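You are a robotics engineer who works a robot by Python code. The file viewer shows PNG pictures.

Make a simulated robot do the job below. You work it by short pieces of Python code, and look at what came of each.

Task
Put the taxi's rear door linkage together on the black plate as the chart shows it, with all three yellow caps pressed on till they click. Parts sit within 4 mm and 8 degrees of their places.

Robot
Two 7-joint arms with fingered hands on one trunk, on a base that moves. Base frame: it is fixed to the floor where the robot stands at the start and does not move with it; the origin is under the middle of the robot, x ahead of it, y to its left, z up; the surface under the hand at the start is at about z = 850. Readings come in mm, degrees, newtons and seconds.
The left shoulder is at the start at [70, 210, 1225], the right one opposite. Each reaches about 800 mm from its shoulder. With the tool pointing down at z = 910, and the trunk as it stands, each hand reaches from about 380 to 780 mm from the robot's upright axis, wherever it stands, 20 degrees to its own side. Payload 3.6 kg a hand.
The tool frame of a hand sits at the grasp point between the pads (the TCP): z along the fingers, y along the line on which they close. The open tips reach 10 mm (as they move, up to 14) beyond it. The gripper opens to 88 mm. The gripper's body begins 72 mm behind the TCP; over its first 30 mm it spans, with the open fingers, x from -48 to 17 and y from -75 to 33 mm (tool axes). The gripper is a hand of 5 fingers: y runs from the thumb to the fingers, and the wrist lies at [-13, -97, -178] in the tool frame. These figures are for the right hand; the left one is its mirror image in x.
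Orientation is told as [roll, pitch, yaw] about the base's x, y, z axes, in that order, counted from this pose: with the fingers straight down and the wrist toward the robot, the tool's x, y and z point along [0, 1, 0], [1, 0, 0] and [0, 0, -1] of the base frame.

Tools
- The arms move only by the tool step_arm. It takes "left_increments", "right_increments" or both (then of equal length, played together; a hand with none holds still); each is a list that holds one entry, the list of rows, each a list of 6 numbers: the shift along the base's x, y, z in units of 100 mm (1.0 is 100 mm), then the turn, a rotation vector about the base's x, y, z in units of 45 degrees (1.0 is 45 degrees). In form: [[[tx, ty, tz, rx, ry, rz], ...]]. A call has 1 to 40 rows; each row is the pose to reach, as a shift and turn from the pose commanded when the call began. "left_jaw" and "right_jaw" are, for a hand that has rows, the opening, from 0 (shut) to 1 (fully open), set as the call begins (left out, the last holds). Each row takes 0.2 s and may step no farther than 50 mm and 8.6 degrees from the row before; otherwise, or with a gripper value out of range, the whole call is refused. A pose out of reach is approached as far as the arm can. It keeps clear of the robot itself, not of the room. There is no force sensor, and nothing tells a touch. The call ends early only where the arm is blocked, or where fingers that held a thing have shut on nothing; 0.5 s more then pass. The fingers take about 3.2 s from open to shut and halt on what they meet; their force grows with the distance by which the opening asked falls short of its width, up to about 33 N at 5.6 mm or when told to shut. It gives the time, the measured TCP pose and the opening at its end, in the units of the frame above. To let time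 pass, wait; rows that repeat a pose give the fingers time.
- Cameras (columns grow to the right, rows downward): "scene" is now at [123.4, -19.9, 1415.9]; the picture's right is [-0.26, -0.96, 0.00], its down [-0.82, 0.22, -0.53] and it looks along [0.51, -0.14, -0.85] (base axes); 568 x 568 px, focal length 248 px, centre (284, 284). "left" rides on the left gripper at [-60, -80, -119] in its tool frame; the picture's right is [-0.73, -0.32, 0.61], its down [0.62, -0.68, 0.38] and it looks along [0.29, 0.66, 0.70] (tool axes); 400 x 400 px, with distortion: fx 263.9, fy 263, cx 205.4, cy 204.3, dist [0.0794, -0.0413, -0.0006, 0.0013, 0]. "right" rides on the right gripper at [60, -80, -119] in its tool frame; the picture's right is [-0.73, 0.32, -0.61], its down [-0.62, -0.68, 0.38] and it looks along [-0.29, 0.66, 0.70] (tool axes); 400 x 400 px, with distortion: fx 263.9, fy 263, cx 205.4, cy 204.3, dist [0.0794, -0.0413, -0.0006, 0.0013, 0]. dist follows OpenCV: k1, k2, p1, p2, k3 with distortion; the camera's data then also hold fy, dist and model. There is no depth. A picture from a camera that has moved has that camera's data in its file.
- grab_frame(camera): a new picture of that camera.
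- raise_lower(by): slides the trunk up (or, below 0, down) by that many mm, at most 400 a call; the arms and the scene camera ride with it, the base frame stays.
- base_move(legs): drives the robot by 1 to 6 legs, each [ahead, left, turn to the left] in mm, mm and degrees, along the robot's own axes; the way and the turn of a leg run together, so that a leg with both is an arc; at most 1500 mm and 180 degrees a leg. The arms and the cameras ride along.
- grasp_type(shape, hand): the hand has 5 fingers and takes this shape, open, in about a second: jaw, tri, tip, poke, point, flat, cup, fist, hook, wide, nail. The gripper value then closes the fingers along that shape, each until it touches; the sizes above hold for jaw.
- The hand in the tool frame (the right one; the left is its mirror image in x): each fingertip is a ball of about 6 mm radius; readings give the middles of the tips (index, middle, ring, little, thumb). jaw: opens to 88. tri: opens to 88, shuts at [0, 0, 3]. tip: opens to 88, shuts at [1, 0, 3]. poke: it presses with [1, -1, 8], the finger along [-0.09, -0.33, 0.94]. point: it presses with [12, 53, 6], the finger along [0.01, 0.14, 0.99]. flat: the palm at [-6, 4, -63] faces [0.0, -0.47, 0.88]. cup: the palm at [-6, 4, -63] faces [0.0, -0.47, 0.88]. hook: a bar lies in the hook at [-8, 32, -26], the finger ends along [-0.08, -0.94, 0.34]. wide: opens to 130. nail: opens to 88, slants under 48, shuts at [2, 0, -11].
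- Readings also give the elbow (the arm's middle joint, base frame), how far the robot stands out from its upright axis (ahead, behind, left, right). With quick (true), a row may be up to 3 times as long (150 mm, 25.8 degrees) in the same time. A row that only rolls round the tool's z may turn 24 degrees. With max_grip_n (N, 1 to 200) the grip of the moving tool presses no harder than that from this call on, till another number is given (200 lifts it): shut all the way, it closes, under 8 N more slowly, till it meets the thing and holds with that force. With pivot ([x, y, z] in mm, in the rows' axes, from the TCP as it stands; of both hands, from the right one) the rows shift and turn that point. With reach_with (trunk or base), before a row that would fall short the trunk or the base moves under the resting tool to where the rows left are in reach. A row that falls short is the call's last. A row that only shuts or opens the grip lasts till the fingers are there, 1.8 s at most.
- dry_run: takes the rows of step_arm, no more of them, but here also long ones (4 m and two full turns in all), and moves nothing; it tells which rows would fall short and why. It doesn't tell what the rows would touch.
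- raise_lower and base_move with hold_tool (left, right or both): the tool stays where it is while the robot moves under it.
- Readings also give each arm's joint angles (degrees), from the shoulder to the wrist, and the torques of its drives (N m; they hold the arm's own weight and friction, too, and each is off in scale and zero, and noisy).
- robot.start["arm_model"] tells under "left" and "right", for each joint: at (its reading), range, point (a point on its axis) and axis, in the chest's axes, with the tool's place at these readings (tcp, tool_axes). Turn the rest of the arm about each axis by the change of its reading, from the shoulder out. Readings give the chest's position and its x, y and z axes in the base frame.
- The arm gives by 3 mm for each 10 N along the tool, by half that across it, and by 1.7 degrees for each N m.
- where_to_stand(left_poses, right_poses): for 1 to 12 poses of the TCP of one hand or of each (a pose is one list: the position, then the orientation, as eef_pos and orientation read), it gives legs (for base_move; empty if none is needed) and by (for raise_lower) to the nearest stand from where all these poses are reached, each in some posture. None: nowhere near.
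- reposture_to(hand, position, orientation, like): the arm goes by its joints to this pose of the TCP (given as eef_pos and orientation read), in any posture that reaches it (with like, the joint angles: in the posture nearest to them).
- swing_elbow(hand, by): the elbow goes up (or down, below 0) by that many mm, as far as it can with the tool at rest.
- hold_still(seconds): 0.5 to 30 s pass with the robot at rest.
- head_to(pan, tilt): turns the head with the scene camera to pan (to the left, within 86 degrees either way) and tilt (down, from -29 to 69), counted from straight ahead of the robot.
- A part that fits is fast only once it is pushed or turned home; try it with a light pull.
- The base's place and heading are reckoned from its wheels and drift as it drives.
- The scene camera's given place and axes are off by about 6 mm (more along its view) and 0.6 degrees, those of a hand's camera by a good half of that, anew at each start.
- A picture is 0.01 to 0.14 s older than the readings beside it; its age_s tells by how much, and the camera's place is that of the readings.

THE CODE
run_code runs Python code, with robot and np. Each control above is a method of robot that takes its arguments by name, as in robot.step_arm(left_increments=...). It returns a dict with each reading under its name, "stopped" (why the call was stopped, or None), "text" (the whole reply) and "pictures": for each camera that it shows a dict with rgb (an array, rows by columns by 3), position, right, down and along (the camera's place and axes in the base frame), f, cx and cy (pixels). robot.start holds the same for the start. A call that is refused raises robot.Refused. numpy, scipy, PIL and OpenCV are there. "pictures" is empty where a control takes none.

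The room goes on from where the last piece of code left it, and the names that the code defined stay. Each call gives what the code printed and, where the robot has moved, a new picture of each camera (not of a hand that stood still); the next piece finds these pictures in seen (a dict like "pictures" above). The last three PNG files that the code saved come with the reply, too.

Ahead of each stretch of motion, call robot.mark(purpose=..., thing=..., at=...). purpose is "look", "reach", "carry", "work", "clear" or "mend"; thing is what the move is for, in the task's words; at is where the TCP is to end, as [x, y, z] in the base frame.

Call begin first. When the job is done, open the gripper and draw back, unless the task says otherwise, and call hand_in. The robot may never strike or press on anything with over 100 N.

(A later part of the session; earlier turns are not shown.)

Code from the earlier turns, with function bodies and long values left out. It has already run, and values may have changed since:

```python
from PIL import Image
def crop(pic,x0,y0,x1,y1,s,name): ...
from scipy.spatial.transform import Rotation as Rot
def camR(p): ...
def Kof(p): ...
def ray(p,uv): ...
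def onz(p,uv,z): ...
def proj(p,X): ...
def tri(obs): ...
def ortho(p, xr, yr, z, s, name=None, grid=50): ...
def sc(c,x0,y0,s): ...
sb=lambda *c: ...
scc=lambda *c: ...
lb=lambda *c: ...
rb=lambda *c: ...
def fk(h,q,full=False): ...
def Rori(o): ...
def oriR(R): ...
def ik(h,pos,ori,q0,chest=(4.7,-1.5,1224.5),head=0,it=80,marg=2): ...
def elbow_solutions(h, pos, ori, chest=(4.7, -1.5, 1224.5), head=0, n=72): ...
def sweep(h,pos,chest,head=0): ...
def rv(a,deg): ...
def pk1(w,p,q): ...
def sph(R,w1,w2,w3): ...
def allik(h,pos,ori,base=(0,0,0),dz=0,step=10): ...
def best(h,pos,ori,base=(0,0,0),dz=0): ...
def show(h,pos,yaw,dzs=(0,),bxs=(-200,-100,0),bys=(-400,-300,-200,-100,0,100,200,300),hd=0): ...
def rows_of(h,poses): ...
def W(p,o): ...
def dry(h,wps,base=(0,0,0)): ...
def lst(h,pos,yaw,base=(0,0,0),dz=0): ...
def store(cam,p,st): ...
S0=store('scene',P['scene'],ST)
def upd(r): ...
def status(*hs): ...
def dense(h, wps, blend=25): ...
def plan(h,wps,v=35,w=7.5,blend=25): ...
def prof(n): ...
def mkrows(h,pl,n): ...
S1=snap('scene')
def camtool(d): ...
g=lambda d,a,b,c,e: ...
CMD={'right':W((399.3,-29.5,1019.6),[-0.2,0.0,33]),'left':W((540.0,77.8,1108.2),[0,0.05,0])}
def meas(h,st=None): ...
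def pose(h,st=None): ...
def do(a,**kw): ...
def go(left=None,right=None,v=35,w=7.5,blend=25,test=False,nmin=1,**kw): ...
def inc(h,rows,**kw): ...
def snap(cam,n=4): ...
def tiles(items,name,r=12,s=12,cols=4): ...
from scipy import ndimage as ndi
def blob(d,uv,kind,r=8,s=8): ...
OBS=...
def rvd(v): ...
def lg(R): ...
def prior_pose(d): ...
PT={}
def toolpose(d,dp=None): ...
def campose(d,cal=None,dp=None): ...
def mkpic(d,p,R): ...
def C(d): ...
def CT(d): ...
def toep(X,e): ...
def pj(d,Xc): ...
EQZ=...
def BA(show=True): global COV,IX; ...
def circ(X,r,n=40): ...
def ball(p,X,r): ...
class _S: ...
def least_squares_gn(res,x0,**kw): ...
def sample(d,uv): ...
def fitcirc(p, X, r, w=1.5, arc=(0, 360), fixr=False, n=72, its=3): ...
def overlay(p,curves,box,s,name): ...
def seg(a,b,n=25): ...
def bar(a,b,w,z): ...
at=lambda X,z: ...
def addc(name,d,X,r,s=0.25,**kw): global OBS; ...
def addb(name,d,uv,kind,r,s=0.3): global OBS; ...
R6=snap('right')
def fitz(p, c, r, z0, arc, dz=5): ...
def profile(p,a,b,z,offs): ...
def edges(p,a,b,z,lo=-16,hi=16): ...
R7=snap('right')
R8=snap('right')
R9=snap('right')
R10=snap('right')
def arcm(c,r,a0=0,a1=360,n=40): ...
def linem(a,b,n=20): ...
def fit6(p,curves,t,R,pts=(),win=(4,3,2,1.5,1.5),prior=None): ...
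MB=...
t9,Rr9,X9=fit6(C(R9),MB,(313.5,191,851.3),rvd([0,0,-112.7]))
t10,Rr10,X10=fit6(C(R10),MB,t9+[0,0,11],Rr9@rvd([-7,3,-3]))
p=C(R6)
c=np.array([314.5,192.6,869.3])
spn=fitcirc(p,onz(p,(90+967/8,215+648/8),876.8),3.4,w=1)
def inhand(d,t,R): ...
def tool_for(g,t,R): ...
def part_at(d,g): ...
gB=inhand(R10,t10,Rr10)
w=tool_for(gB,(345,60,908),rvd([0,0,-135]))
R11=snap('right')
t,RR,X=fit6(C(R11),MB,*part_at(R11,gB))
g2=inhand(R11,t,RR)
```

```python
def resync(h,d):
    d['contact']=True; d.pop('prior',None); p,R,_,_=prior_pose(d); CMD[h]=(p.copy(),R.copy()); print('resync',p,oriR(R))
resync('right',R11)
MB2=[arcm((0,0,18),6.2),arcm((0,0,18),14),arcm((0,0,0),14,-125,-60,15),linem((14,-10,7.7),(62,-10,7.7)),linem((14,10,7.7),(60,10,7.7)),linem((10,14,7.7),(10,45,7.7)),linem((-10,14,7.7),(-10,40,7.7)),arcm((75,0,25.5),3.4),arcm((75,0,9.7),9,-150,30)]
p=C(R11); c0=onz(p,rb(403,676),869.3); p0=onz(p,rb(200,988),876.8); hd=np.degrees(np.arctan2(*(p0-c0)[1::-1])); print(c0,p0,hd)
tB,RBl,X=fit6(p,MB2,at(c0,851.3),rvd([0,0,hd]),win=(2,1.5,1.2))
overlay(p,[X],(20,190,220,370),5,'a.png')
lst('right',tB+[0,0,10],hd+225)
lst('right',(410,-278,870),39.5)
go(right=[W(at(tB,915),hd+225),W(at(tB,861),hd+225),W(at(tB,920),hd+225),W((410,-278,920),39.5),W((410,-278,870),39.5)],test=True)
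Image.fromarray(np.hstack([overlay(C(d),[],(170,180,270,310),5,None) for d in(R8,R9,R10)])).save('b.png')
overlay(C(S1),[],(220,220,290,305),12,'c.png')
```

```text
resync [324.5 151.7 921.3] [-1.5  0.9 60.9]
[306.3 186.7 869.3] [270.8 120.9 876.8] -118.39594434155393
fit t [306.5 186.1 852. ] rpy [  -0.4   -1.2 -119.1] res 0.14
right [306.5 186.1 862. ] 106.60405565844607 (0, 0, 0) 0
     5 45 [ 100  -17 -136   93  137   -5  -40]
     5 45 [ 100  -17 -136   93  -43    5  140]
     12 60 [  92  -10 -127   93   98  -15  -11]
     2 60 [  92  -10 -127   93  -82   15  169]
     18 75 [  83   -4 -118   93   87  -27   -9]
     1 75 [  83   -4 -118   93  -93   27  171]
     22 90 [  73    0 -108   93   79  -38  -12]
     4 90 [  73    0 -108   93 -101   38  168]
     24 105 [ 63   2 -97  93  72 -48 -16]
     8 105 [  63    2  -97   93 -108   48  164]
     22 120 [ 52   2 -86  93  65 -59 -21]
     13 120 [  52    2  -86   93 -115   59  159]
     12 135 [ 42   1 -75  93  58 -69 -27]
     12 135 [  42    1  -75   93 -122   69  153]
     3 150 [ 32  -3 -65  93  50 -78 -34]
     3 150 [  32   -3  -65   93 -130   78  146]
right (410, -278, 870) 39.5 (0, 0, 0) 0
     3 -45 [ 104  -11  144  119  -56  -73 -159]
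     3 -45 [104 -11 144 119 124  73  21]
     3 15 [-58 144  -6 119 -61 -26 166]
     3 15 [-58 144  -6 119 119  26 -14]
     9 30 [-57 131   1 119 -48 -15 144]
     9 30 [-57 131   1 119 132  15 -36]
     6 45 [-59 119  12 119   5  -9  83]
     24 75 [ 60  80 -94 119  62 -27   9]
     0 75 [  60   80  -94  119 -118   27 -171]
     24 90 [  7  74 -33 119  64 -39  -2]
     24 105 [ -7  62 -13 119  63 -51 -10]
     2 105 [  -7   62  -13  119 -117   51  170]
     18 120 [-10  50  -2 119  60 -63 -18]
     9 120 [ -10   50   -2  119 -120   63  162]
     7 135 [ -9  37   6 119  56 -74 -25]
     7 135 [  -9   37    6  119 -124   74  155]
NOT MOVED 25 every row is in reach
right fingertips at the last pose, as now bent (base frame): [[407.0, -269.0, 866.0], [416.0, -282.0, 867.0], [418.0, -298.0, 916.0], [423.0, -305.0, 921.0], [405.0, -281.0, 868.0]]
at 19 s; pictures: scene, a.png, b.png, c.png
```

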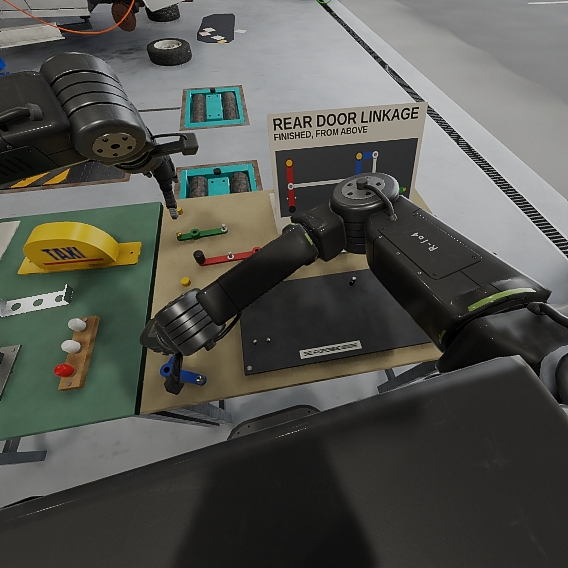

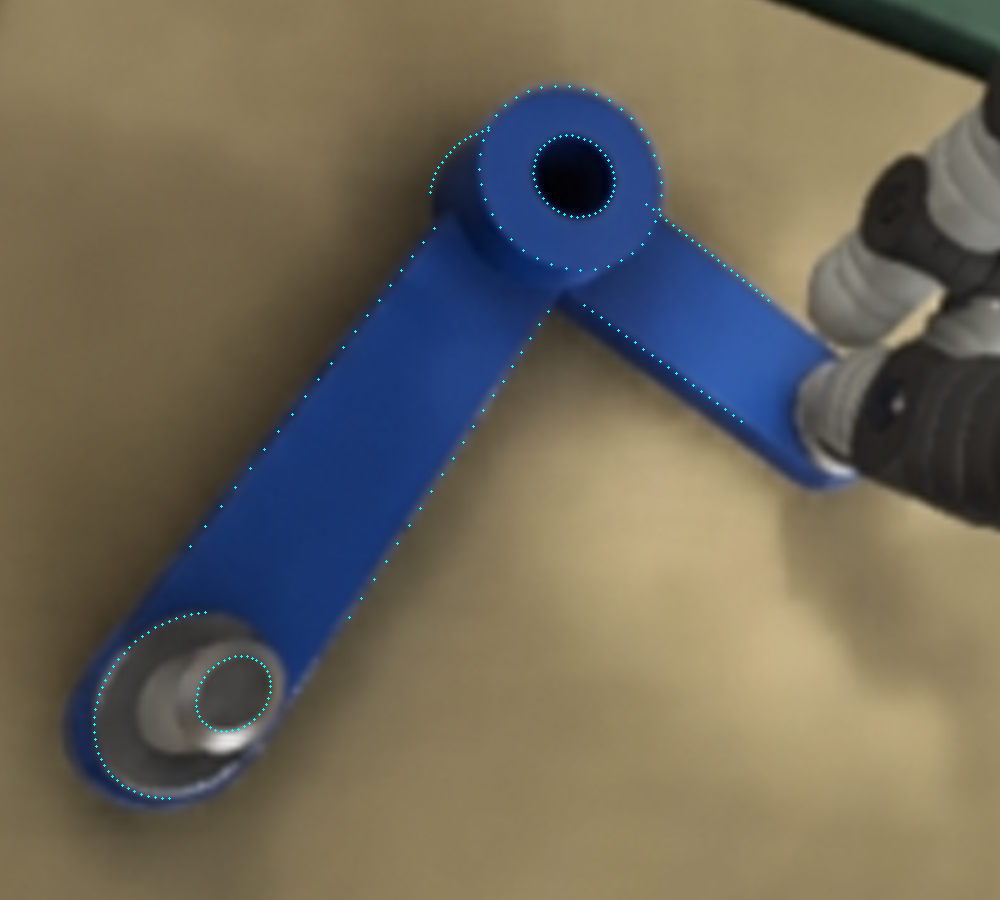

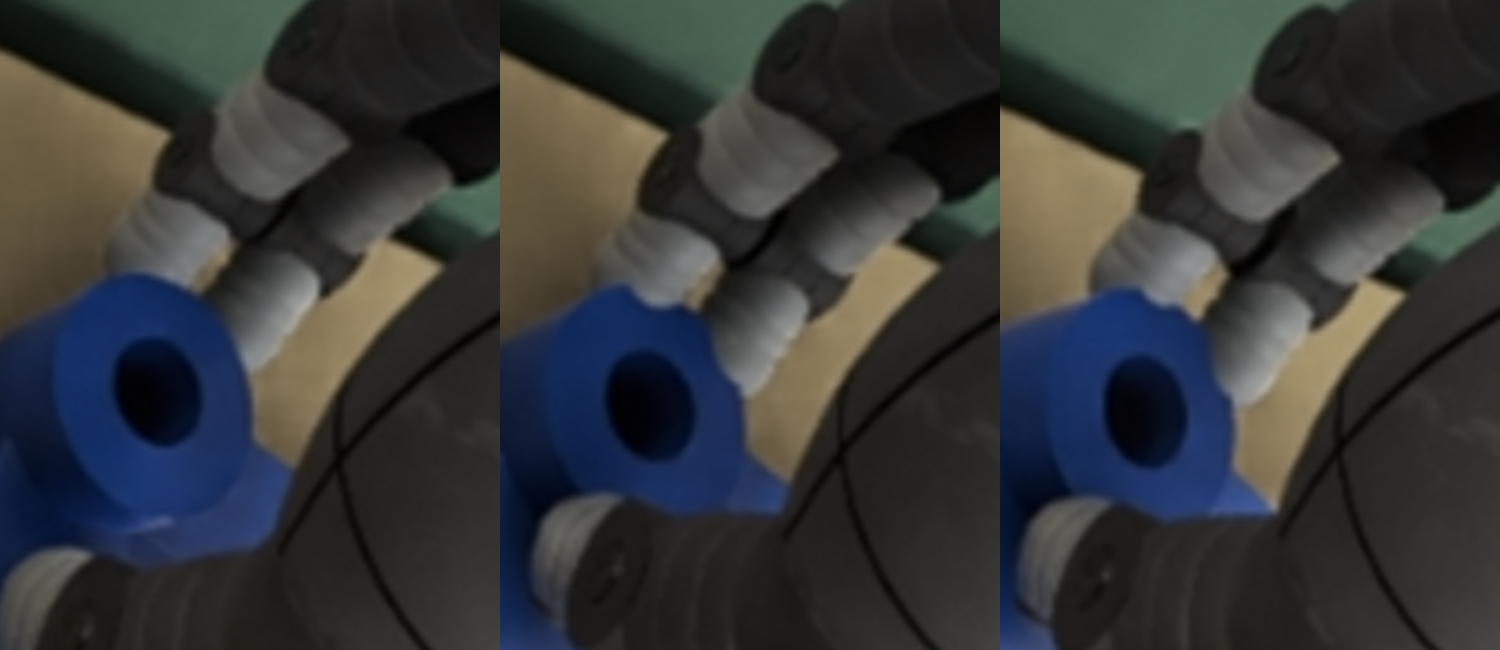

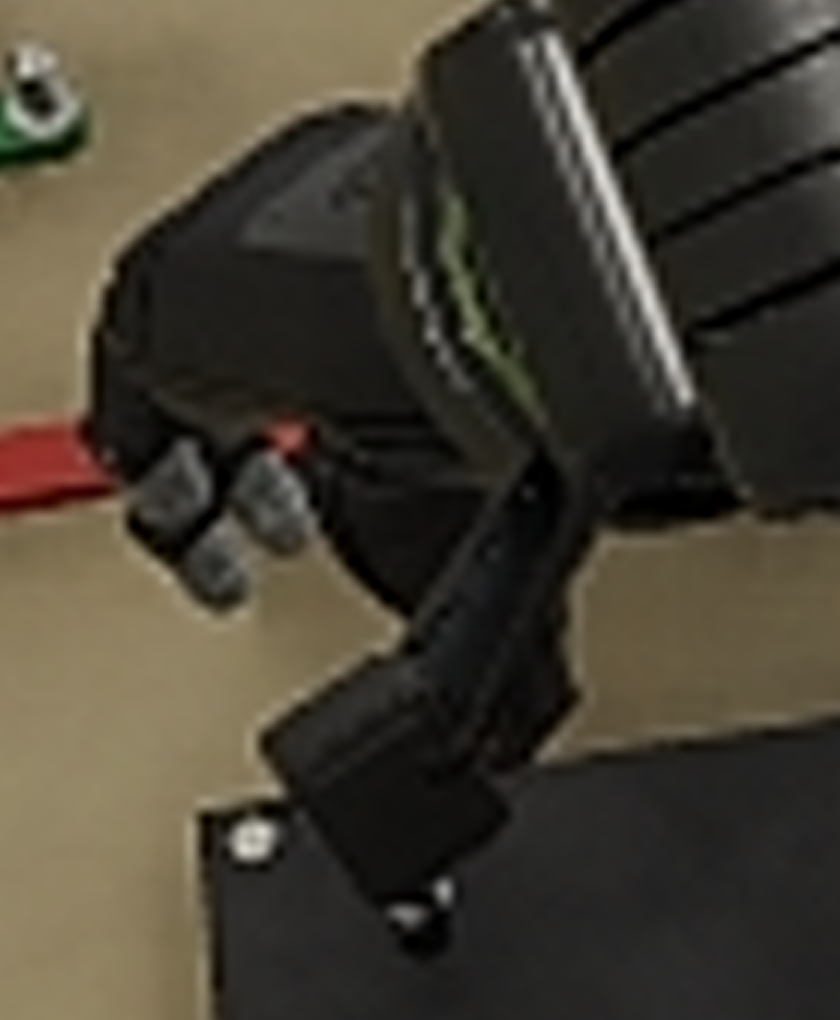

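```python
for y in (106,115,125,140,160):
    go(right=[W(at(tB,915),y),W(at(tB,861),y)],test=True)
for dz in (-60,0,60):
  for m,ph,q in allik('right',tB+[0,0,10],[0,0,106],(0,0,0),dz,3):
    if 35<ph<64: print(dz,int(m),ph,np.round(q))
```

```text
NOT MOVED 9 every row is in reach
right fingertips at the last pose, as now bent (base frame): [[298.0, 187.0, 857.0], [312.0, 190.0, 858.0], [328.0, 186.0, 907.0], [337.0, 188.0, 912.0], [308.0, 181.0, 859.0]]
NOT MOVED 11 every row is in reach
right fingertips at the last pose, as now bent (base frame): [[298.0, 186.0, 857.0], [312.0, 191.0, 858.0], [328.0, 190.0, 907.0], [336.0, 193.0, 912.0], [309.0, 181.0, 859.0]]
NOT MOVED 12 right hand would fall short: row 11, 12 (row 11: the arm would meet the robot's body; short by 22.0 mm and 0.0 degrees; another posture of the arm reaches the last pose; with reach_with the robot looks for a place from which the rows are in reach)
right fingertips at the last pose, as now bent (base frame): [[298.0, 184.0, 857.0], [311.0, 192.0, 858.0], [327.0, 194.0, 907.0], [335.0, 198.0, 912.0], [310.0, 182.0, 859.0]]
NOT MOVED 14 right hand would fall short: row 11, 12, 13, 14 (row 11: the arm would meet the robot's body; short by 3.0 mm and 6.0 degrees; another posture of the arm reaches the last pose; with reach_with the robot looks for a place from which the rows are in reach)
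right fingertips at the last pose, as now bent (base frame): [[299.0, 182.0, 857.0], [309.0, 193.0, 858.0], [324.0, 199.0, 907.0], [331.0, 205.0, 912.0], [311.0, 183.0, 859.0]]
NOT MOVED 17 right hand would fall short: row 11, 12, 13, 14, 15, 16, 17 (row 11: the arm would meet the robot's body; short by 1.0 mm and 3.0 degrees; another posture of the arm reaches the last pose; with reach_with the robot looks for a place from which the rows are in reach)
right fingertips at the last pose, as now bent (base frame): [[301.0, 180.0, 857.0], [307.0, 194.0, 858.0], [319.0, 204.0, 907.0], [323.0, 212.0, 912.0], [312.0, 184.0, 859.0]]
-60 4 36 [ 114.  -18. -135.  100.   10.    6.   97.]
-60 6 39 [ 112.  -17. -133.  100.  -15.    6.  120.]
-60 7 42 [ 110.  -15. -132.  100.  145.   -7.  -42.]
-60 7 42 [ 110.  -15. -132.  100.  -35.    7.  138.]
-60 9 45 [ 109.  -14. -130.  100.  131.   -9.  -29.]
-60 9 45 [ 109.  -14. -130.  100.  -49.    9.  151.]
-60 10 48 [ 107.  -12. -128.  100.  121.  -11.  -21.]
-60 10 48 [ 107.  -12. -128.  100.  -59.   11.  159.]
-60 11 51 [ 105.  -11. -127.  100.  114.  -13.  -16.]
-60 7 51 [ 105.  -11. -127.  100.  -66.   13.  164.]
-60 13 54 [ 103.  -10. -125.  100.  108.  -15.  -12.]
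-60 4 54 [ 103.  -10. -125.  100.  -72.   15.  168.]
-60 14 57 [ 101.   -8. -123.  100.  104.  -17.  -10.]
-60 1 57 [ 101.   -8. -123.  100.  -76.   17.  170.]
-60 15 60 [  99.   -7. -122.  100.  101.  -19.   -8.]
-60 0 60 [  99.   -7. -122.  100.  -79.   19.  172.]
-60 16 63 [  97.   -6. -120.  100.   98.  -22.   -7.]
0 0 36 [ 105.  -22. -141.   94. -133.   -5. -124.]
0 0 36 [ 105.  -22. -141.   94.   47.    5.   56.]
0 2 39 [ 103.  -20. -139.   94. -161.   -4.  -97.]
0 2 39 [ 103.  -20. -139.   94.   19.    4.   82.]
0 4 42 [ 102.  -19. -138.   94.  160.   -4.  -60.]
0 4 42 [ 102.  -19. -138.   94.  -20.    4.  120.]
0 5 45 [ 100.  -17. -136.   94.  132.   -5.  -35.]
0 5 45 [ 100.  -17. -136.   94.  -48.    5.  145.]
0 7 48 [  99.  -16. -134.   94.  117.   -7.  -22.]
0 7 48 [  99.  -16. -134.   94.  -63.    7.  158.]
0 8 51 [  97.  -14. -133.   94.  109.   -9.  -15.]
0 7 51 [  97.  -14. -133.   94.  -71.    9.  165.]
0 10 54 [  95.  -13. -131.   94.  103.  -11.  -12.]
0 3 54 [  95.  -13. -131.   94.  -77.   11.  168.]
0 11 57 [  94.  -11. -129.   94.   99.  -13.   -9.]
0 1 57 [  94.  -11. -129.   94.  -81.   13.  171.]
0 12 60 [  92.  -10. -127.   94.   96.  -15.   -8.]
0 0 60 [  92.  -10. -127.   94.  -84.   15.  172.]
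0 14 63 [  90.   -9. -126.   94.   93.  -18.   -8.]
60 1 42 [  92.  -22. -144.   85. -150.   -3. -114.]
60 1 42 [  92.  -22. -144.   85.   30.    3.   66.]
60 2 45 [  91.  -20. -142.   85.  -11.    3.  105.]
60 4 48 [  90.  -19. -140.   85.  136.   -4.  -44.]
60 4 48 [  90.  -19. -140.   85.  -44.    4.  136.]
60 5 51 [  88.  -17. -139.   85.  118.   -6.  -28.]
60 5 51 [  88.  -17. -139.   85.  -62.    6.  152.]
60 7 54 [  87.  -16. -137.   85.  109.   -7.  -21.]
60 7 54 [  87.  -16. -137.   85.  -71.    7.  159.]
60 8 57 [  85.  -14. -135.   85.  103.   -9.  -17.]
60 8 57 [  85.  -14. -135.   85.  -77.    9.  163.]
60 9 60 [  84.  -13. -133.   85.   99.  -12.  -15.]
60 7 60 [  84.  -13. -133.   85.  -81.   12.  165.]
60 11 63 [  82.  -12. -131.   85.   95.  -14.  -14.]
60 5 63 [  82.  -12. -131.   85.  -85.   14.  166.]
at 19 s; pictures: scene
```

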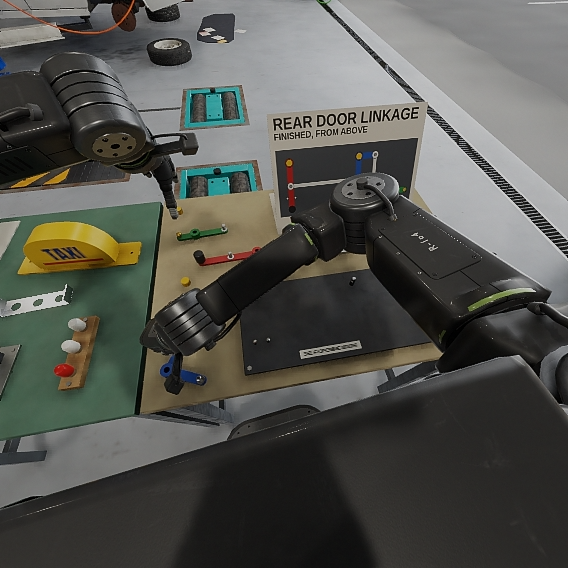

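```python
robot.mark(purpose='mend',thing='blue crank',at=[307,184.5,861])
r=go(right=[W((307,184.5,912),106),W((307,184.5,890),106)],blend=15,right_jaw=0.48)
R12=snap('right')
t,RR,X=fit6(C(R12),MB2[:5],tB,RBl,win=(3,2,1.5),prior=np.array([5,5,.3,.2,.2,3]))
overlay(C(R12),[X],(0,130,300,400),4,'a.png')
print(toolpose(R12)[0])
```

```text
rows 9
right cmd [307.  184.5 890. ] [  0.   0. 106.] meas-cmd [1.2 0.  0.5] [0.1 0.  0.4]
right [308.2, 184.5, 890.5] [0.0, -0.1, 106.4] w 40.8 q [110.6, -20.9, -138.6, 97.8, -134.1, -5.5, -120.2] 
   tq [9.3, 3.92, 4.25, -1.5, 0.18, -0.21, -0.01] tips [[8.5, 28.2, 2.5], [-6.8, 27.6, 2.4], [-19.9, -5.2, -46.7], [-30.8, -6.6, -52.1], [0.2, -26.8, 3.0]]
t 22.1 chest [4.5, 1.5, 1224.5] base [0.3, -1.1, 0.1]
pic 18 right 22.1
fit t [307.7 186.2 852. ] rpy [  -0.4   -1.2 -118.9] res 0.18
[307.4 184.7 890.3]
at 22 s; pictures: scene, right, a.png
```

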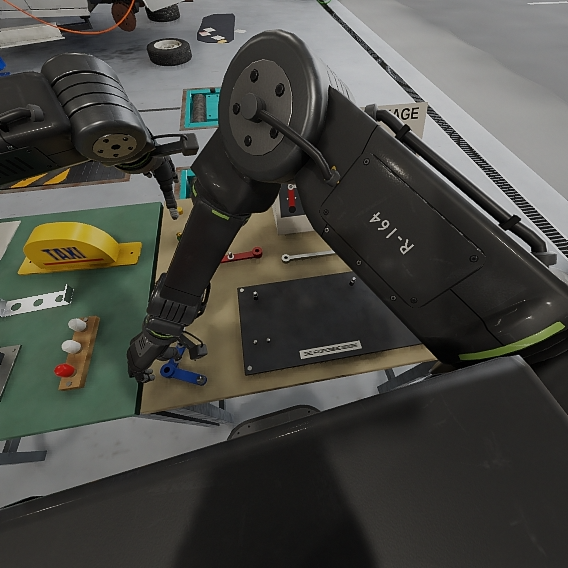

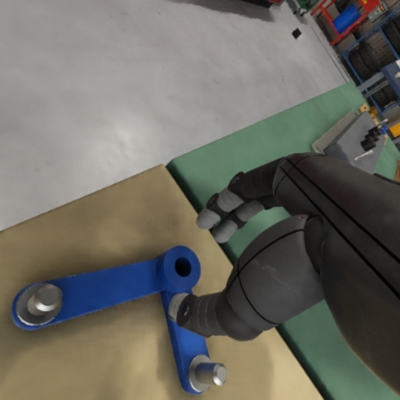

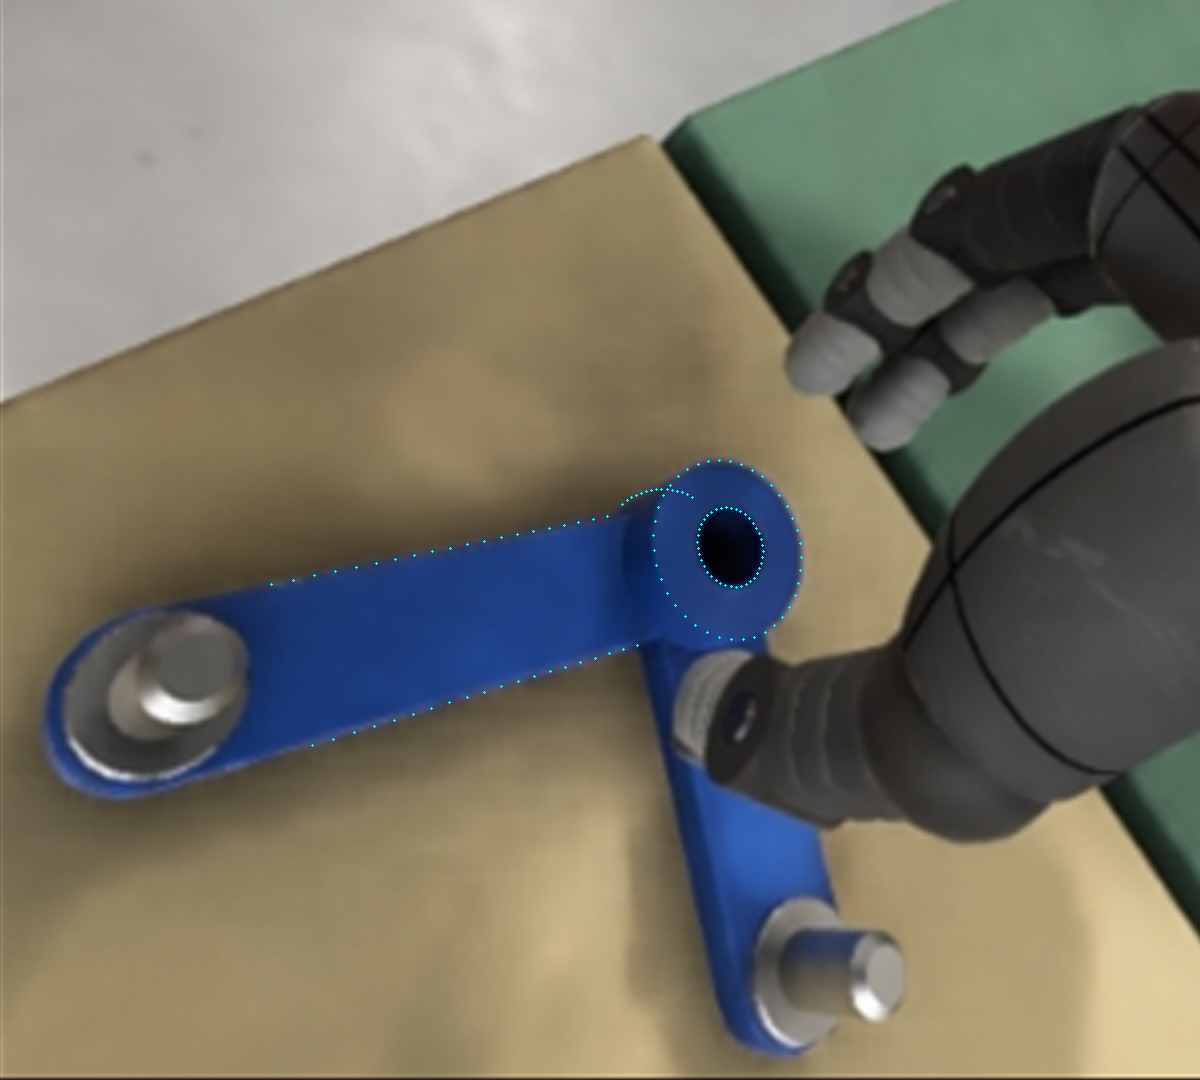

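```python
tB,RBl=t,RR
r=go(right=[W((307.6,184.1,861.0),106)],v=14)
R13=snap('right')
r=inc('right',[[0,0,0]],right_jaw=0.0,max_grip_n=20)
R14=snap('right')
Image.fromarray(np.hstack([overlay(C(d),[],(0,170,280,400),2.5,None) for d in(R13,R14)])).save('a.png')
```

```text
rows 4
right cmd [307.6 184.1 861. ] [  0.   0. 106.] meas-cmd [ 0.   0.7 -0.5] [0.1 0.  0.4]
right [307.6, 184.8, 860.5] [0.0, -0.1, 106.4] w 40.8 q [104.7, -21.0, -140.2, 94.6, -135.6, -4.1, -122.2] 
   tq [9.55, 3.18, 4.39, -1.27, 0.12, -0.22, -0.07] tips [[8.5, 28.2, 2.5], [-6.8, 27.6, 2.4], [-19.9, -5.2, -46.7], [-30.8, -6.6, -52.1], [0.2, -26.8, 3.0]]
t 23.3 chest [4.5, 1.5, 1224.5] base [0.3, -1.1, 0.1]
pic 19 right 23.3
right cmd [307.6 184.1 861. ] [  0.   0. 106.] meas-cmd [ 0.2  0.8 -0.1] [ 0.  -0.1  0.3]
right [307.8, 184.9, 860.9] [-0.1, 0.0, 106.3] w 20.8 q [104.9, -21.2, -140.3, 94.6, -135.5, -4.1, -122.1] 
   tq [9.67, 2.07, 4.02, -0.45, 0.25, -0.29, 0.0] tips [[7.4, 16.7, 2.9], [-7.6, 17.1, 2.3], [-21.0, -5.6, -51.0], [-30.1, -6.7, -55.7], [0.3, -17.1, 2.0]]
t 24.9 chest [4.4, 1.6, 1224.5] base [0.3, -1.1, 0.1]
pic 20 right 24.9
at 25 s; pictures: scene, right, a.png
```

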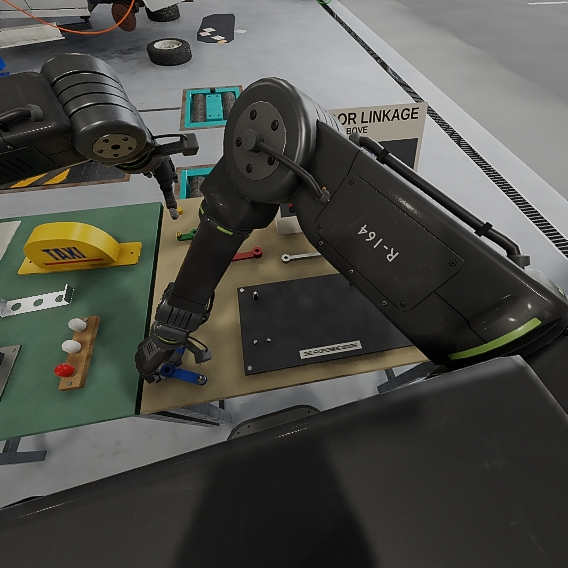

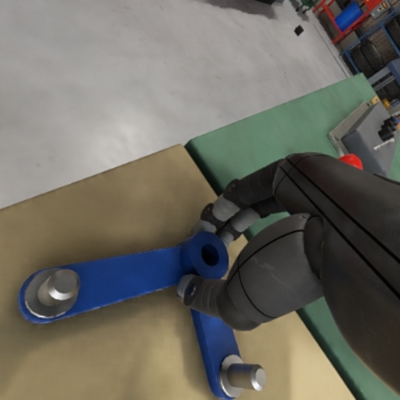

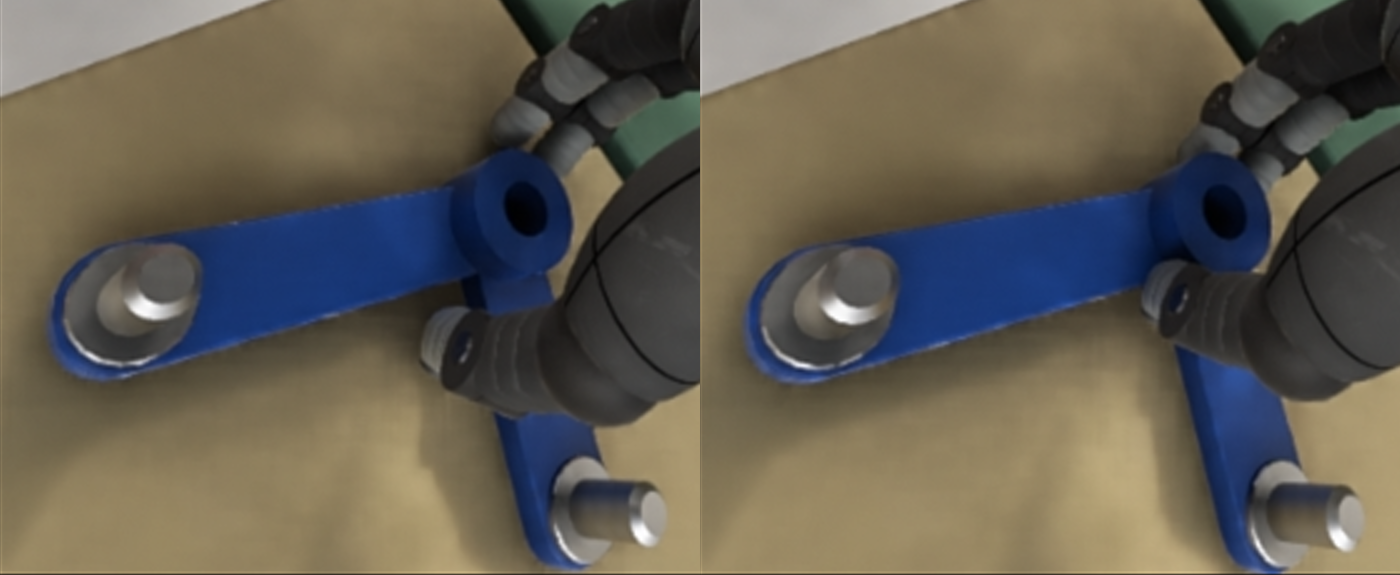

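```python
MB3=[arcm((0,0,18),6.2),arcm((0,0,18),14,-200,20),linem((18,-10,7.7),(58,-10,7.7)),linem((22,10,7.7),(62,10,7.7)),linem((10,32,7.7),(10,58,7.7),12),arcm((75,0,25.5),3.4),arcm((0,60,25.5),3.4),arcm((75,0,9.7),9,-90,120),arcm((0,60,9.7),9,-120,80)]
t13,Rr13,X13=fit6(C(R13),MB3,tB,RBl,win=(3,2,1.2,1))
t14,Rr14,X14=fit6(C(R14),MB3,t13,Rr13,win=(3,2,1.2,1)); gB=inhand(R14,t14,Rr14)
robot.mark(purpose='carry',thing='blue crank',at=[409,-279,867])
r=inc('right',[[0,0,3],[0,0,9],[0,0,15]])
R15=snap('right')
t,RR,X=fit6(C(R15),MB3,*part_at(R15,gB),win=(5,4,3,2,1.2,1)); g2=inhand(R15,t,RR); print(gB[0],g2[0]-gB[0],lg(g2[1]@gB[1].T))
Image.fromarray(np.hstack([overlay(C(d),[x],(0,170,280,400),2.5,None) for d,x in((R14,X14),(R15,X))])).save('a.png')
```

```text
fit t [307.5 186.1 850.6] rpy [   1.5   -1.6 -119.1] res 0.13
fit t [307.6 185.5 851.4] rpy [   1.5   -1.5 -119.3] res 0.12
right cmd [307.6 184.1 876. ] [  0.   0. 106.] meas-cmd [-1.1  0.9 -0.2] [ 0.2 -0.   0.3]
right [306.5, 185.0, 875.8] [-0.1, -0.2, 106.3] w 19.7 q [107.6, -20.7, -139.2, 96.4, -135.0, -4.5, -121.4] 
   tq [10.6, 2.82, 4.39, -1.59, 0.29, -0.41, 0.03] tips [[7.5, 14.8, 3.5], [-7.2, 15.8, 2.8], [-20.7, -3.8, -54.9], [-30.6, -5.4, -58.7], [0.3, -17.1, 2.0]]
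t 26.2 chest [4.6, 1.6, 1224.5] base [0.3, -1.1, 0.1]
pic 21 right 26.2
fit t [309.5 185.3 864.6] rpy [   3.4    2.6 -120.7] res 0.2
[-0.5  0.9  9.8] [-1.9 -0.8  1.4] [-1.3 -4.3  1.4]
at 26 s; pictures: scene, right, a.png
```

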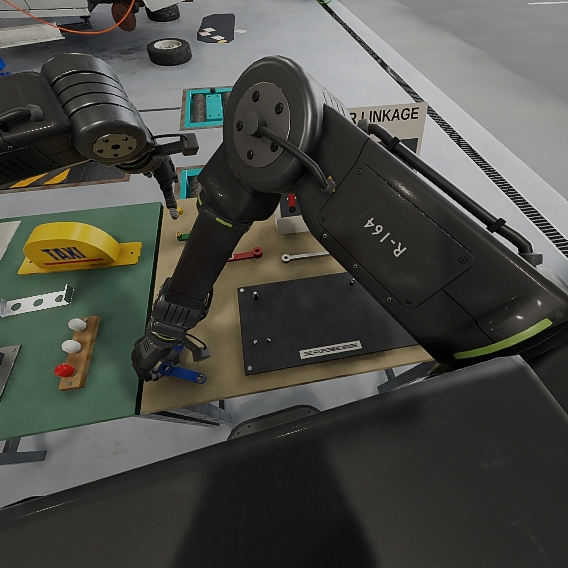

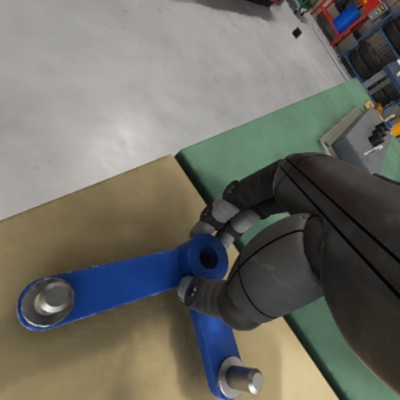

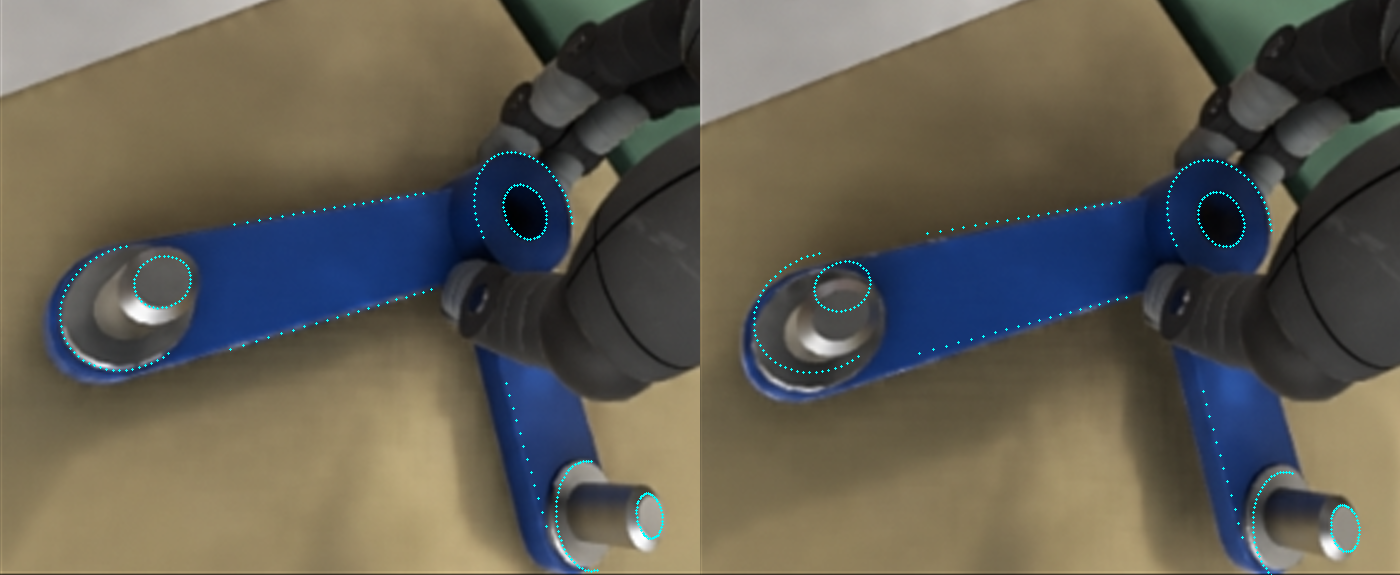

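```python
it=[]
for d,l,s in((R11,rb(200,988),None),(R12,(192/4,130+660/4),(882/4,130+976/4)),(R13,(165/2.5,170+281/2.5),(652/2.5,170+513/2.5))):
    it.append(addc('bhub2',d,at(tB,869.3),6.2,w=2))
    it.append(addc('blpin2',d,onz(C(d),l,877),3.4,w=.7))
    if s: it.append(addc('bspin2',d,onz(C(d),s,877),3.4,w=.7))
for d,uv in((R6,(177,72)),(R7,(222,70)),(R10,(212.5,79)),(R11,rb(491,176))):
    OBS.append(('wscr',d,np.array(uv,float),0.8)); it.append(('wscr',d,uv))
tiles(it,'a.png',r=18,s=6,cols=6)
EQZ[2].append('bhub2'); EQZ[-1]+=['blpin2','bspin2']
BA(show=['bhub2','blpin2','bspin2','rpost','bpost','llL','cap1'])
a=PT['blpin2']-PT['bhub2'];b=PT['bspin2']-PT['bhub2']; print(np.linalg.norm(a[:2]),np.linalg.norm(b[:2]),np.degrees(np.arctan2(a[1],a[0])),np.degrees(np.arctan2(b[1],b[0])))
```

```text
bhub2 17 [307.1 186.6 869.3] 6.11 0.01
blpin2 17 [271.1 121.  877. ] 3.41 0.03
bhub2 18 [308.2 187.  869.3] 6.17 0.01
blpin2 18 [271.  122.5 877. ] 4.15 0.14
bspin2 18 [362.1 158.7 877. ] 3.36 0.07
bhub2 19 [307.  186.1 869.3] 6.16 0.01
blpin2 19 [270.8 121.8 877. ] 3.41 0.04
bspin2 19 [360.9 158.4 877. ] 3.34 0.04
cost 37.9 dof 64
scene [-0.36  0.84  5.77 -0.23  0.12 -0.37] [2.36 3.15 2.44 0.25 0.2  0.17]
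left [ 0.79 -0.55 -1.93  0.01  0.06  0.04] [1.98 1.96 2.71 0.23 0.23 0.22]
right [-0.59 -2.69  0.8   0.31  0.03  0.11] [1.68 1.24 1.87 0.18 0.17 0.14]
bhub2 [307.2 187.  868.2] [0.9 1.  2.6]
blpin2 [270.3 121.4 878.3] [0.8 0.8 2.7]
bpost [ 409.9 -277.8  888.6] [1.3 1.6 4.5]
bspin2 [359.8 157.5 878.2] [1.1 1.  2.7]
cap1 [527.  137.9 858.5] [1.8 1.3 2.6]
llL [ 534.6 -135.3  863.8] [1.8 1.2 3.6]
rpost [431.5 -29.9 888.6] [2.3 1.1 4.5]
big []
75.235314854836 60.3239465716477 -119.37200327282983 -29.280810845001913
at 26 s; pictures: a.png
```

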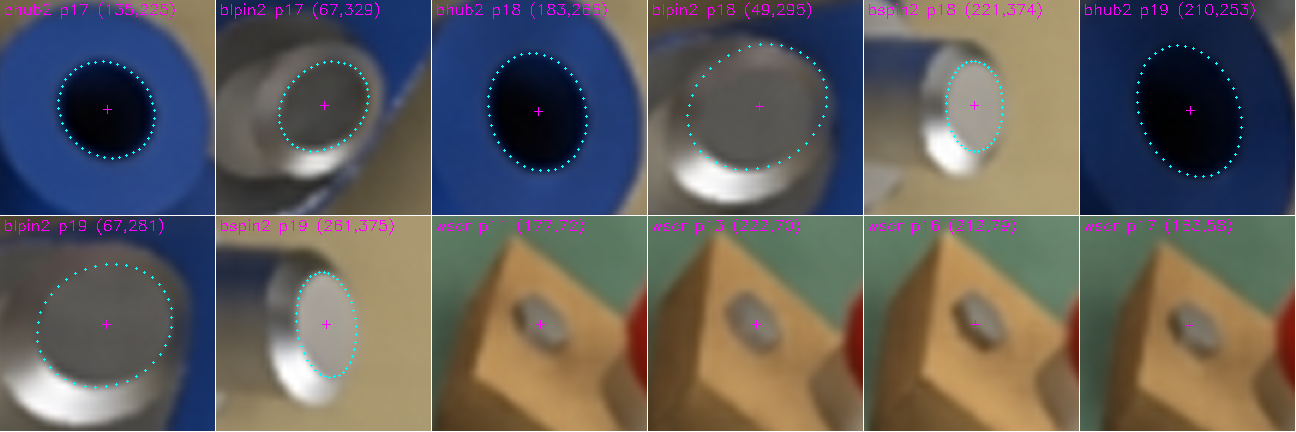

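```python
addc('blpin2',R12,PT['blpin2'],3.4,w=.4,fixr=True)
for d in (R12,R13):
    print([fitz(C(d),PT[n],9,861,arc,3) for n,arc in(('bspin2',(-150,-60)),('bspin2',(170,250)),('blpin2',(180,300)))], edges(C(d),PT['bhub2']+b*0.55,PT['bhub2']+b*0.8,858.2))
def mb(zc=10): return [arcm((0,0,18),6.2),arcm((0,0,18),14,-200,20),linem((18,-10,8),(58,-10,8)),linem((22,10,8),(62,10,8)),linem((10,32,8),(10,58,8),12),arcm((75,0,28),3.4),arcm((0,60,28),3.4),arcm((75,0,zc),9,-90,120),arcm((0,60,zc),9,-120,80)]
MB3=mb(10.5)
def pnp(p,pts,t,R):
    f=lambda x:np.concatenate([proj(p,rvd(x[3:])@R@np.array(X,float)+t+x[:3])[0]-u for X,u in pts]+[x/[10,10,10,30,30,30]])
    x=np.zeros(6)
    for _ in range(6):
        r=f(x);J=np.array([(f(x+1e-3*e)-r)/1e-3 for e in np.eye(6)]).T;x-=np.linalg.lstsq(J,r,rcond=None)[0]
    return t+x[:3],rvd(x[3:])@R
t13,Rr13,X13=fit6(C(R13),MB3,PT['bhub2']-[0,0,18],rvd([0,0,-119.3]),win=(1.5,1))
t14,Rr14,X14=fit6(C(R14),MB3,t13,Rr13,win=(3,2,1.2,1)); gB=inhand(R14,t14,Rr14)
t,RR=pnp(C(R15),[((0,0,18),(521/2.5,170+219/2.5)),((75,0,28),(141/2.5,170+309/2.5)),((0,60,28),(644/2.5,170+527/2.5))],*part_at(R15,gB))
t,RR,X=fit6(C(R15),MB3,t,RR,win=(2,1.2,1)); g2=inhand(R15,t,RR); print(gB[0],g2[0]-gB[0],lg(g2[1]@gB[1].T))
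Image.fromarray(np.hstack([overlay(C(d),[x],(0,170,280,400),2.5,None) for d,x in((R14,X14),(R15,X))])).save('a.png')
```

```text
blpin2 18 [270.7 121.  878.3] 3.4 0.04
[np.float64(859.2), np.float64(859.9), np.float64(860.1)] [(-14.2, 5.4), (-10.3, 3.7), (8.5, 1.4), (9.5, 1.3)]
[np.float64(859.4), np.float64(859.7), np.float64(858.8)] [(-15.2, 3.5), (-10.5, 1.3)]
fit t [307.1 186.5 850.6] rpy [   0.1   -0.2 -119.3] res 0.14
fit t [306.8 185.8 850.6] rpy [  -0.    -0.2 -119.3] res 0.13
fit t [307.4 185.6 864.8] rpy [  -1.6    3.9 -118.3] res 0.12
[ 0.2  1.4 10.6] [-0.6 -0.5  0.5] [-3.8 -1.8 -1. ]
at 26 s; pictures: a.png
```

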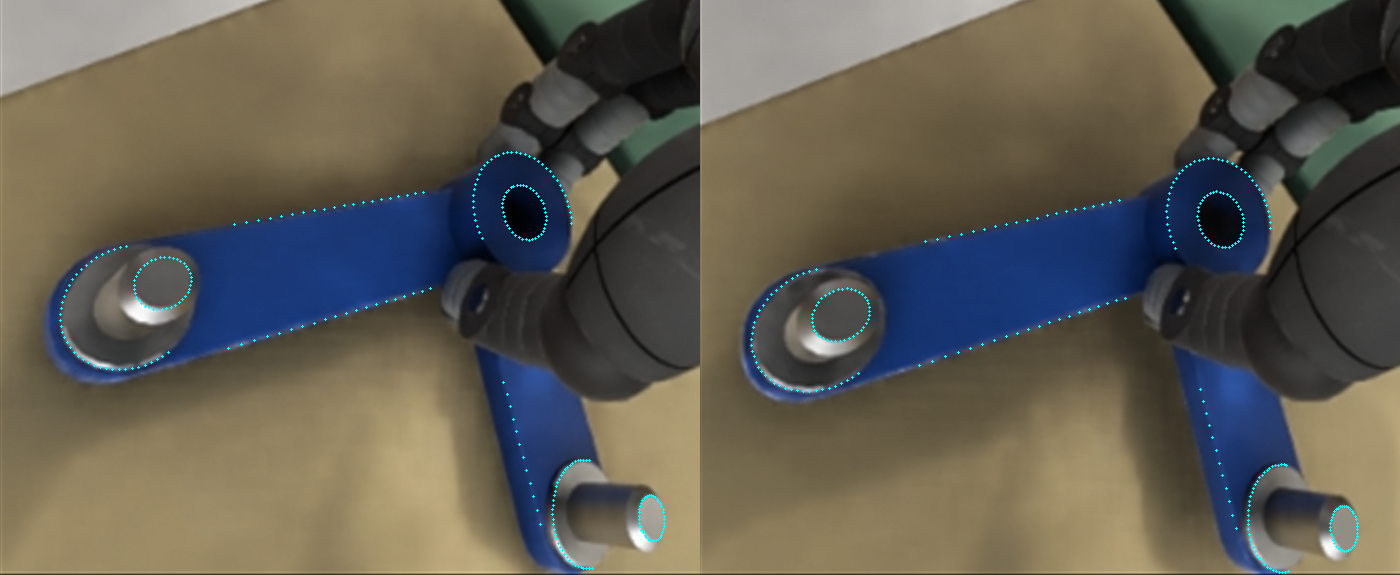

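```python
MB3=mb(9.5); gB=g2
w=tool_for(gB,(345,40,905),rvd([0,0,-142])); print(w[0],oriR(w[1]))
r=go(right=[W((310,175,912),105),w],v=30)
R16=snap('right')
t,RR,X=fit6(C(R16),MB3,*part_at(R16,gB),win=(6,5,4,3,2,1.2,1)); g2=inhand(R16,t,RR); print(g2[0]-gB[0],lg(g2[1]@gB[1].T))
overlay(C(R16),[X],(0,0,400,400),3,'a.png')
```

```text
[344.8  39.9 916.1] [ 1.6  3.7 82.5]
rows 8
right cmd [344.8  39.9 916.1] [ 1.6  3.7 82.5] meas-cmd [-0.3 -1.2  0.8] [ 0.  -0.3  0.1]
right [344.5, 38.7, 916.9] [1.3, 3.7, 82.6] w 19.8 q [106.0, 15.6, -131.6, 121.3, -123.8, 20.6, -136.4] 
   tq [10.87, 0.81, 5.72, 0.18, 0.11, -0.4, -0.01] tips [[6.9, 14.7, 2.6], [-7.2, 15.8, 2.8], [-20.7, -3.8, -54.9], [-31.1, -5.1, -60.1], [0.3, -17.1, 2.0]]
t 28.6 chest [4.8, -1.1, 1224.5] base [0.3, -1.1, 0.1]
pic 22 right 28.6
fit t [344.6  39.1 905.5] rpy [  -0.7    0.1 -142.4] res 0.1
[ 0.3 -0.1 -0. ] [-0.6  0.5  0.4]
at 29 s; pictures: scene, right, a.png
```

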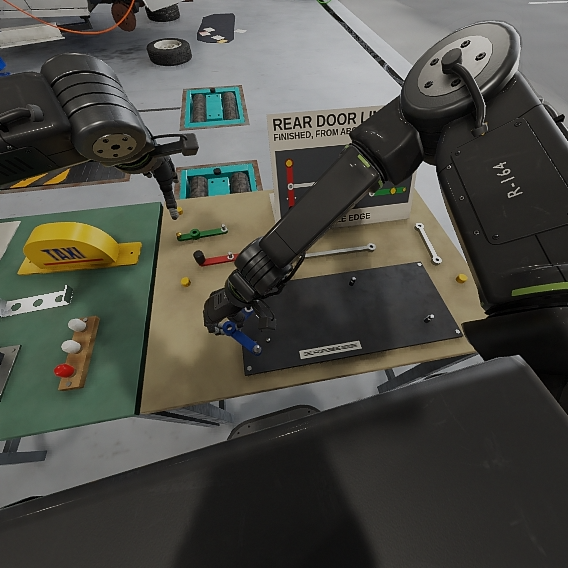

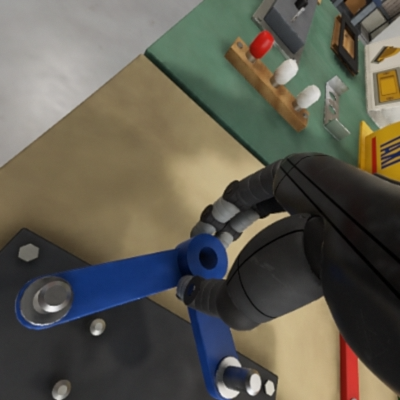

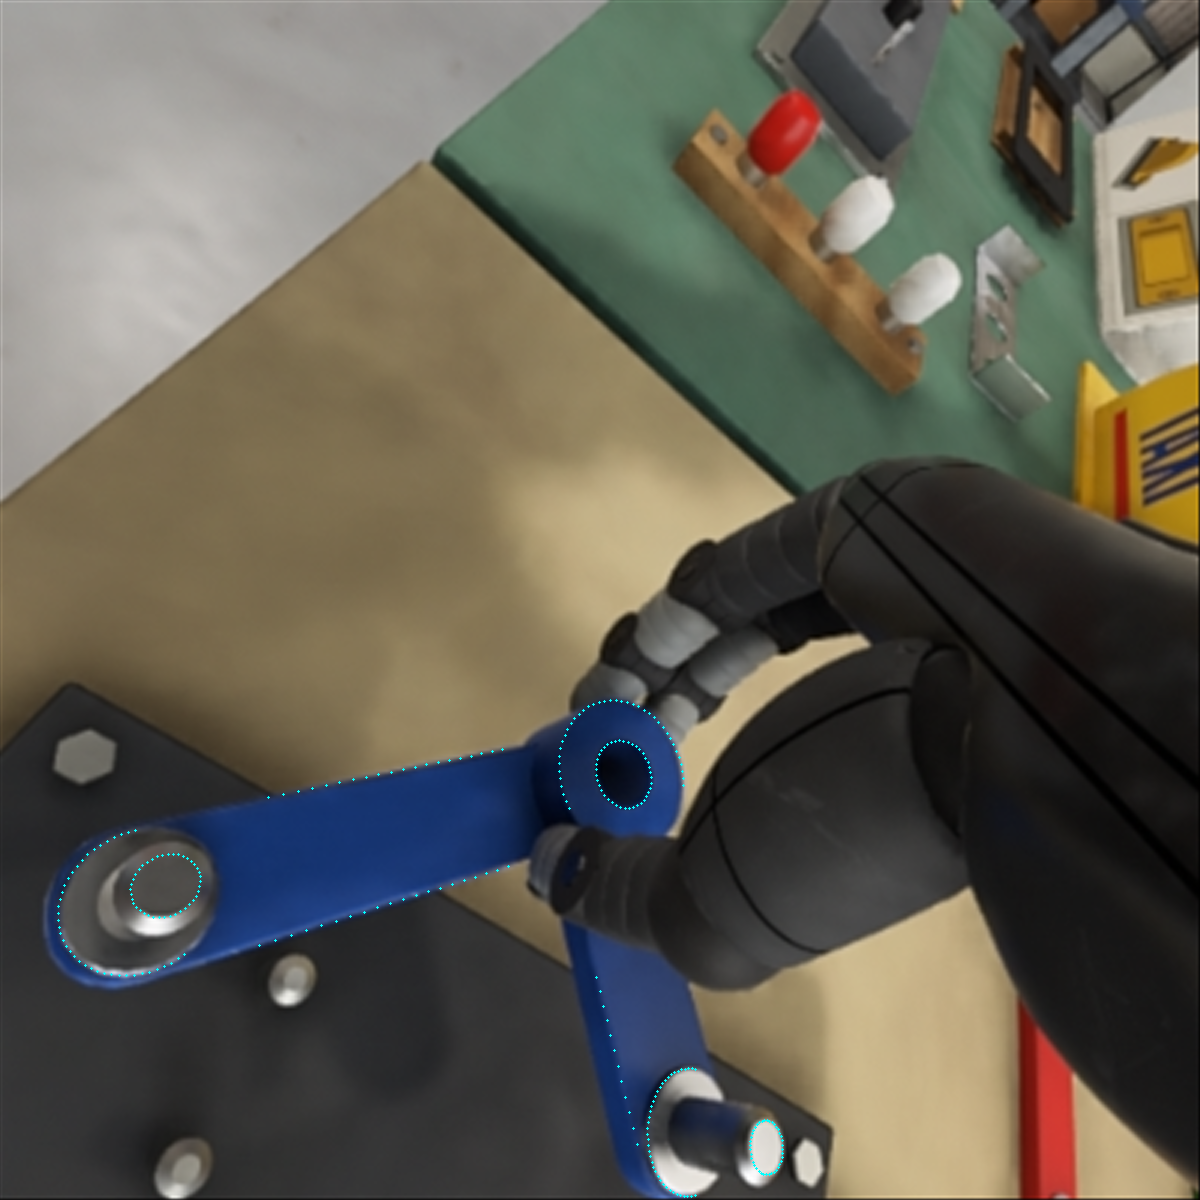

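```python
gB=g2
it=[addb('scrNL',R16,rb(85,757),'bright',16),addb('scrFL',R16,rb(808,1162),'bright',10)]
for n,d,uv in(('stopL',R16,rb(292,982)),('stopR',R16,rb(184,1169)),('wscr',R16,rb(718,132))):
    OBS.append((n,d,np.array(uv),0.6)); it.append((n,d,uv))
w=tool_for(gB,(410,-243,936),rvd([0,0,174.5])); print(w[0],oriR(w[1]))
r=go(right=[w],v=32)
R17=snap('right');S4=snap('scene')
t,RR,X=fit6(C(R17),MB3,*part_at(R17,gB),win=(4,3,2,1.2,1)); g2=inhand(R17,t,RR); print(g2[0]-gB[0],lg(g2[1]@gB[1].T))
bp=PT['bpost']
overlay(C(R17),[X,circ(bp,4.5),circ(at(bp,856),6)],(0,0,400,400),3,'a.png')
u=proj(C(R17),bp)[0]; overlay(C(R17),[],(u[0]-45,u[1]-25,u[0]+20,u[1]+25),16,'b.png')
tiles(it+[('stopL',S0,sb(573,759)),('stopR',S0,sb(639,748))],'c.png',r=16,s=8); print(u)
```

```text
[ 410.1 -243.   947. ] [ 1.   4.3 39.4]
rows 11
right cmd [ 410.1 -243.   947. ] [ 1.   4.3 39.4] meas-cmd [-0.7 -2.5  0.4] [ 0.3  0.1 -0.2]
right [409.4, -245.5, 947.4] [1.3, 4.2, 39.2] w 19.5 q [105.9, 77.9, -127.0, 128.5, -110.4, 39.0, -161.9] 
   tq [6.8, -0.99, 6.32, 1.31, 0.03, -0.45, 0.0] tips [[6.9, 14.7, 2.6], [-7.2, 15.8, 2.8], [-20.7, -3.8, -54.9], [-31.1, -5.1, -60.1], [0.3, -17.1, 2.0]]
t 31.3 chest [2.7, -2.1, 1225.0] base [0.3, -1.1, 0.1]
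pic 23 right 31.3
pic 24 scene 31.3
fit t [ 410.2 -244.7  935.5] rpy [  0.2  -0.1 175.1] res 0.1
[-0.8  0.3  0.3] [ 0.3 -0.3 -0.7]
[171.8 321.6]
at 31 s; pictures: scene, right, a.png, b.png, c.png
```

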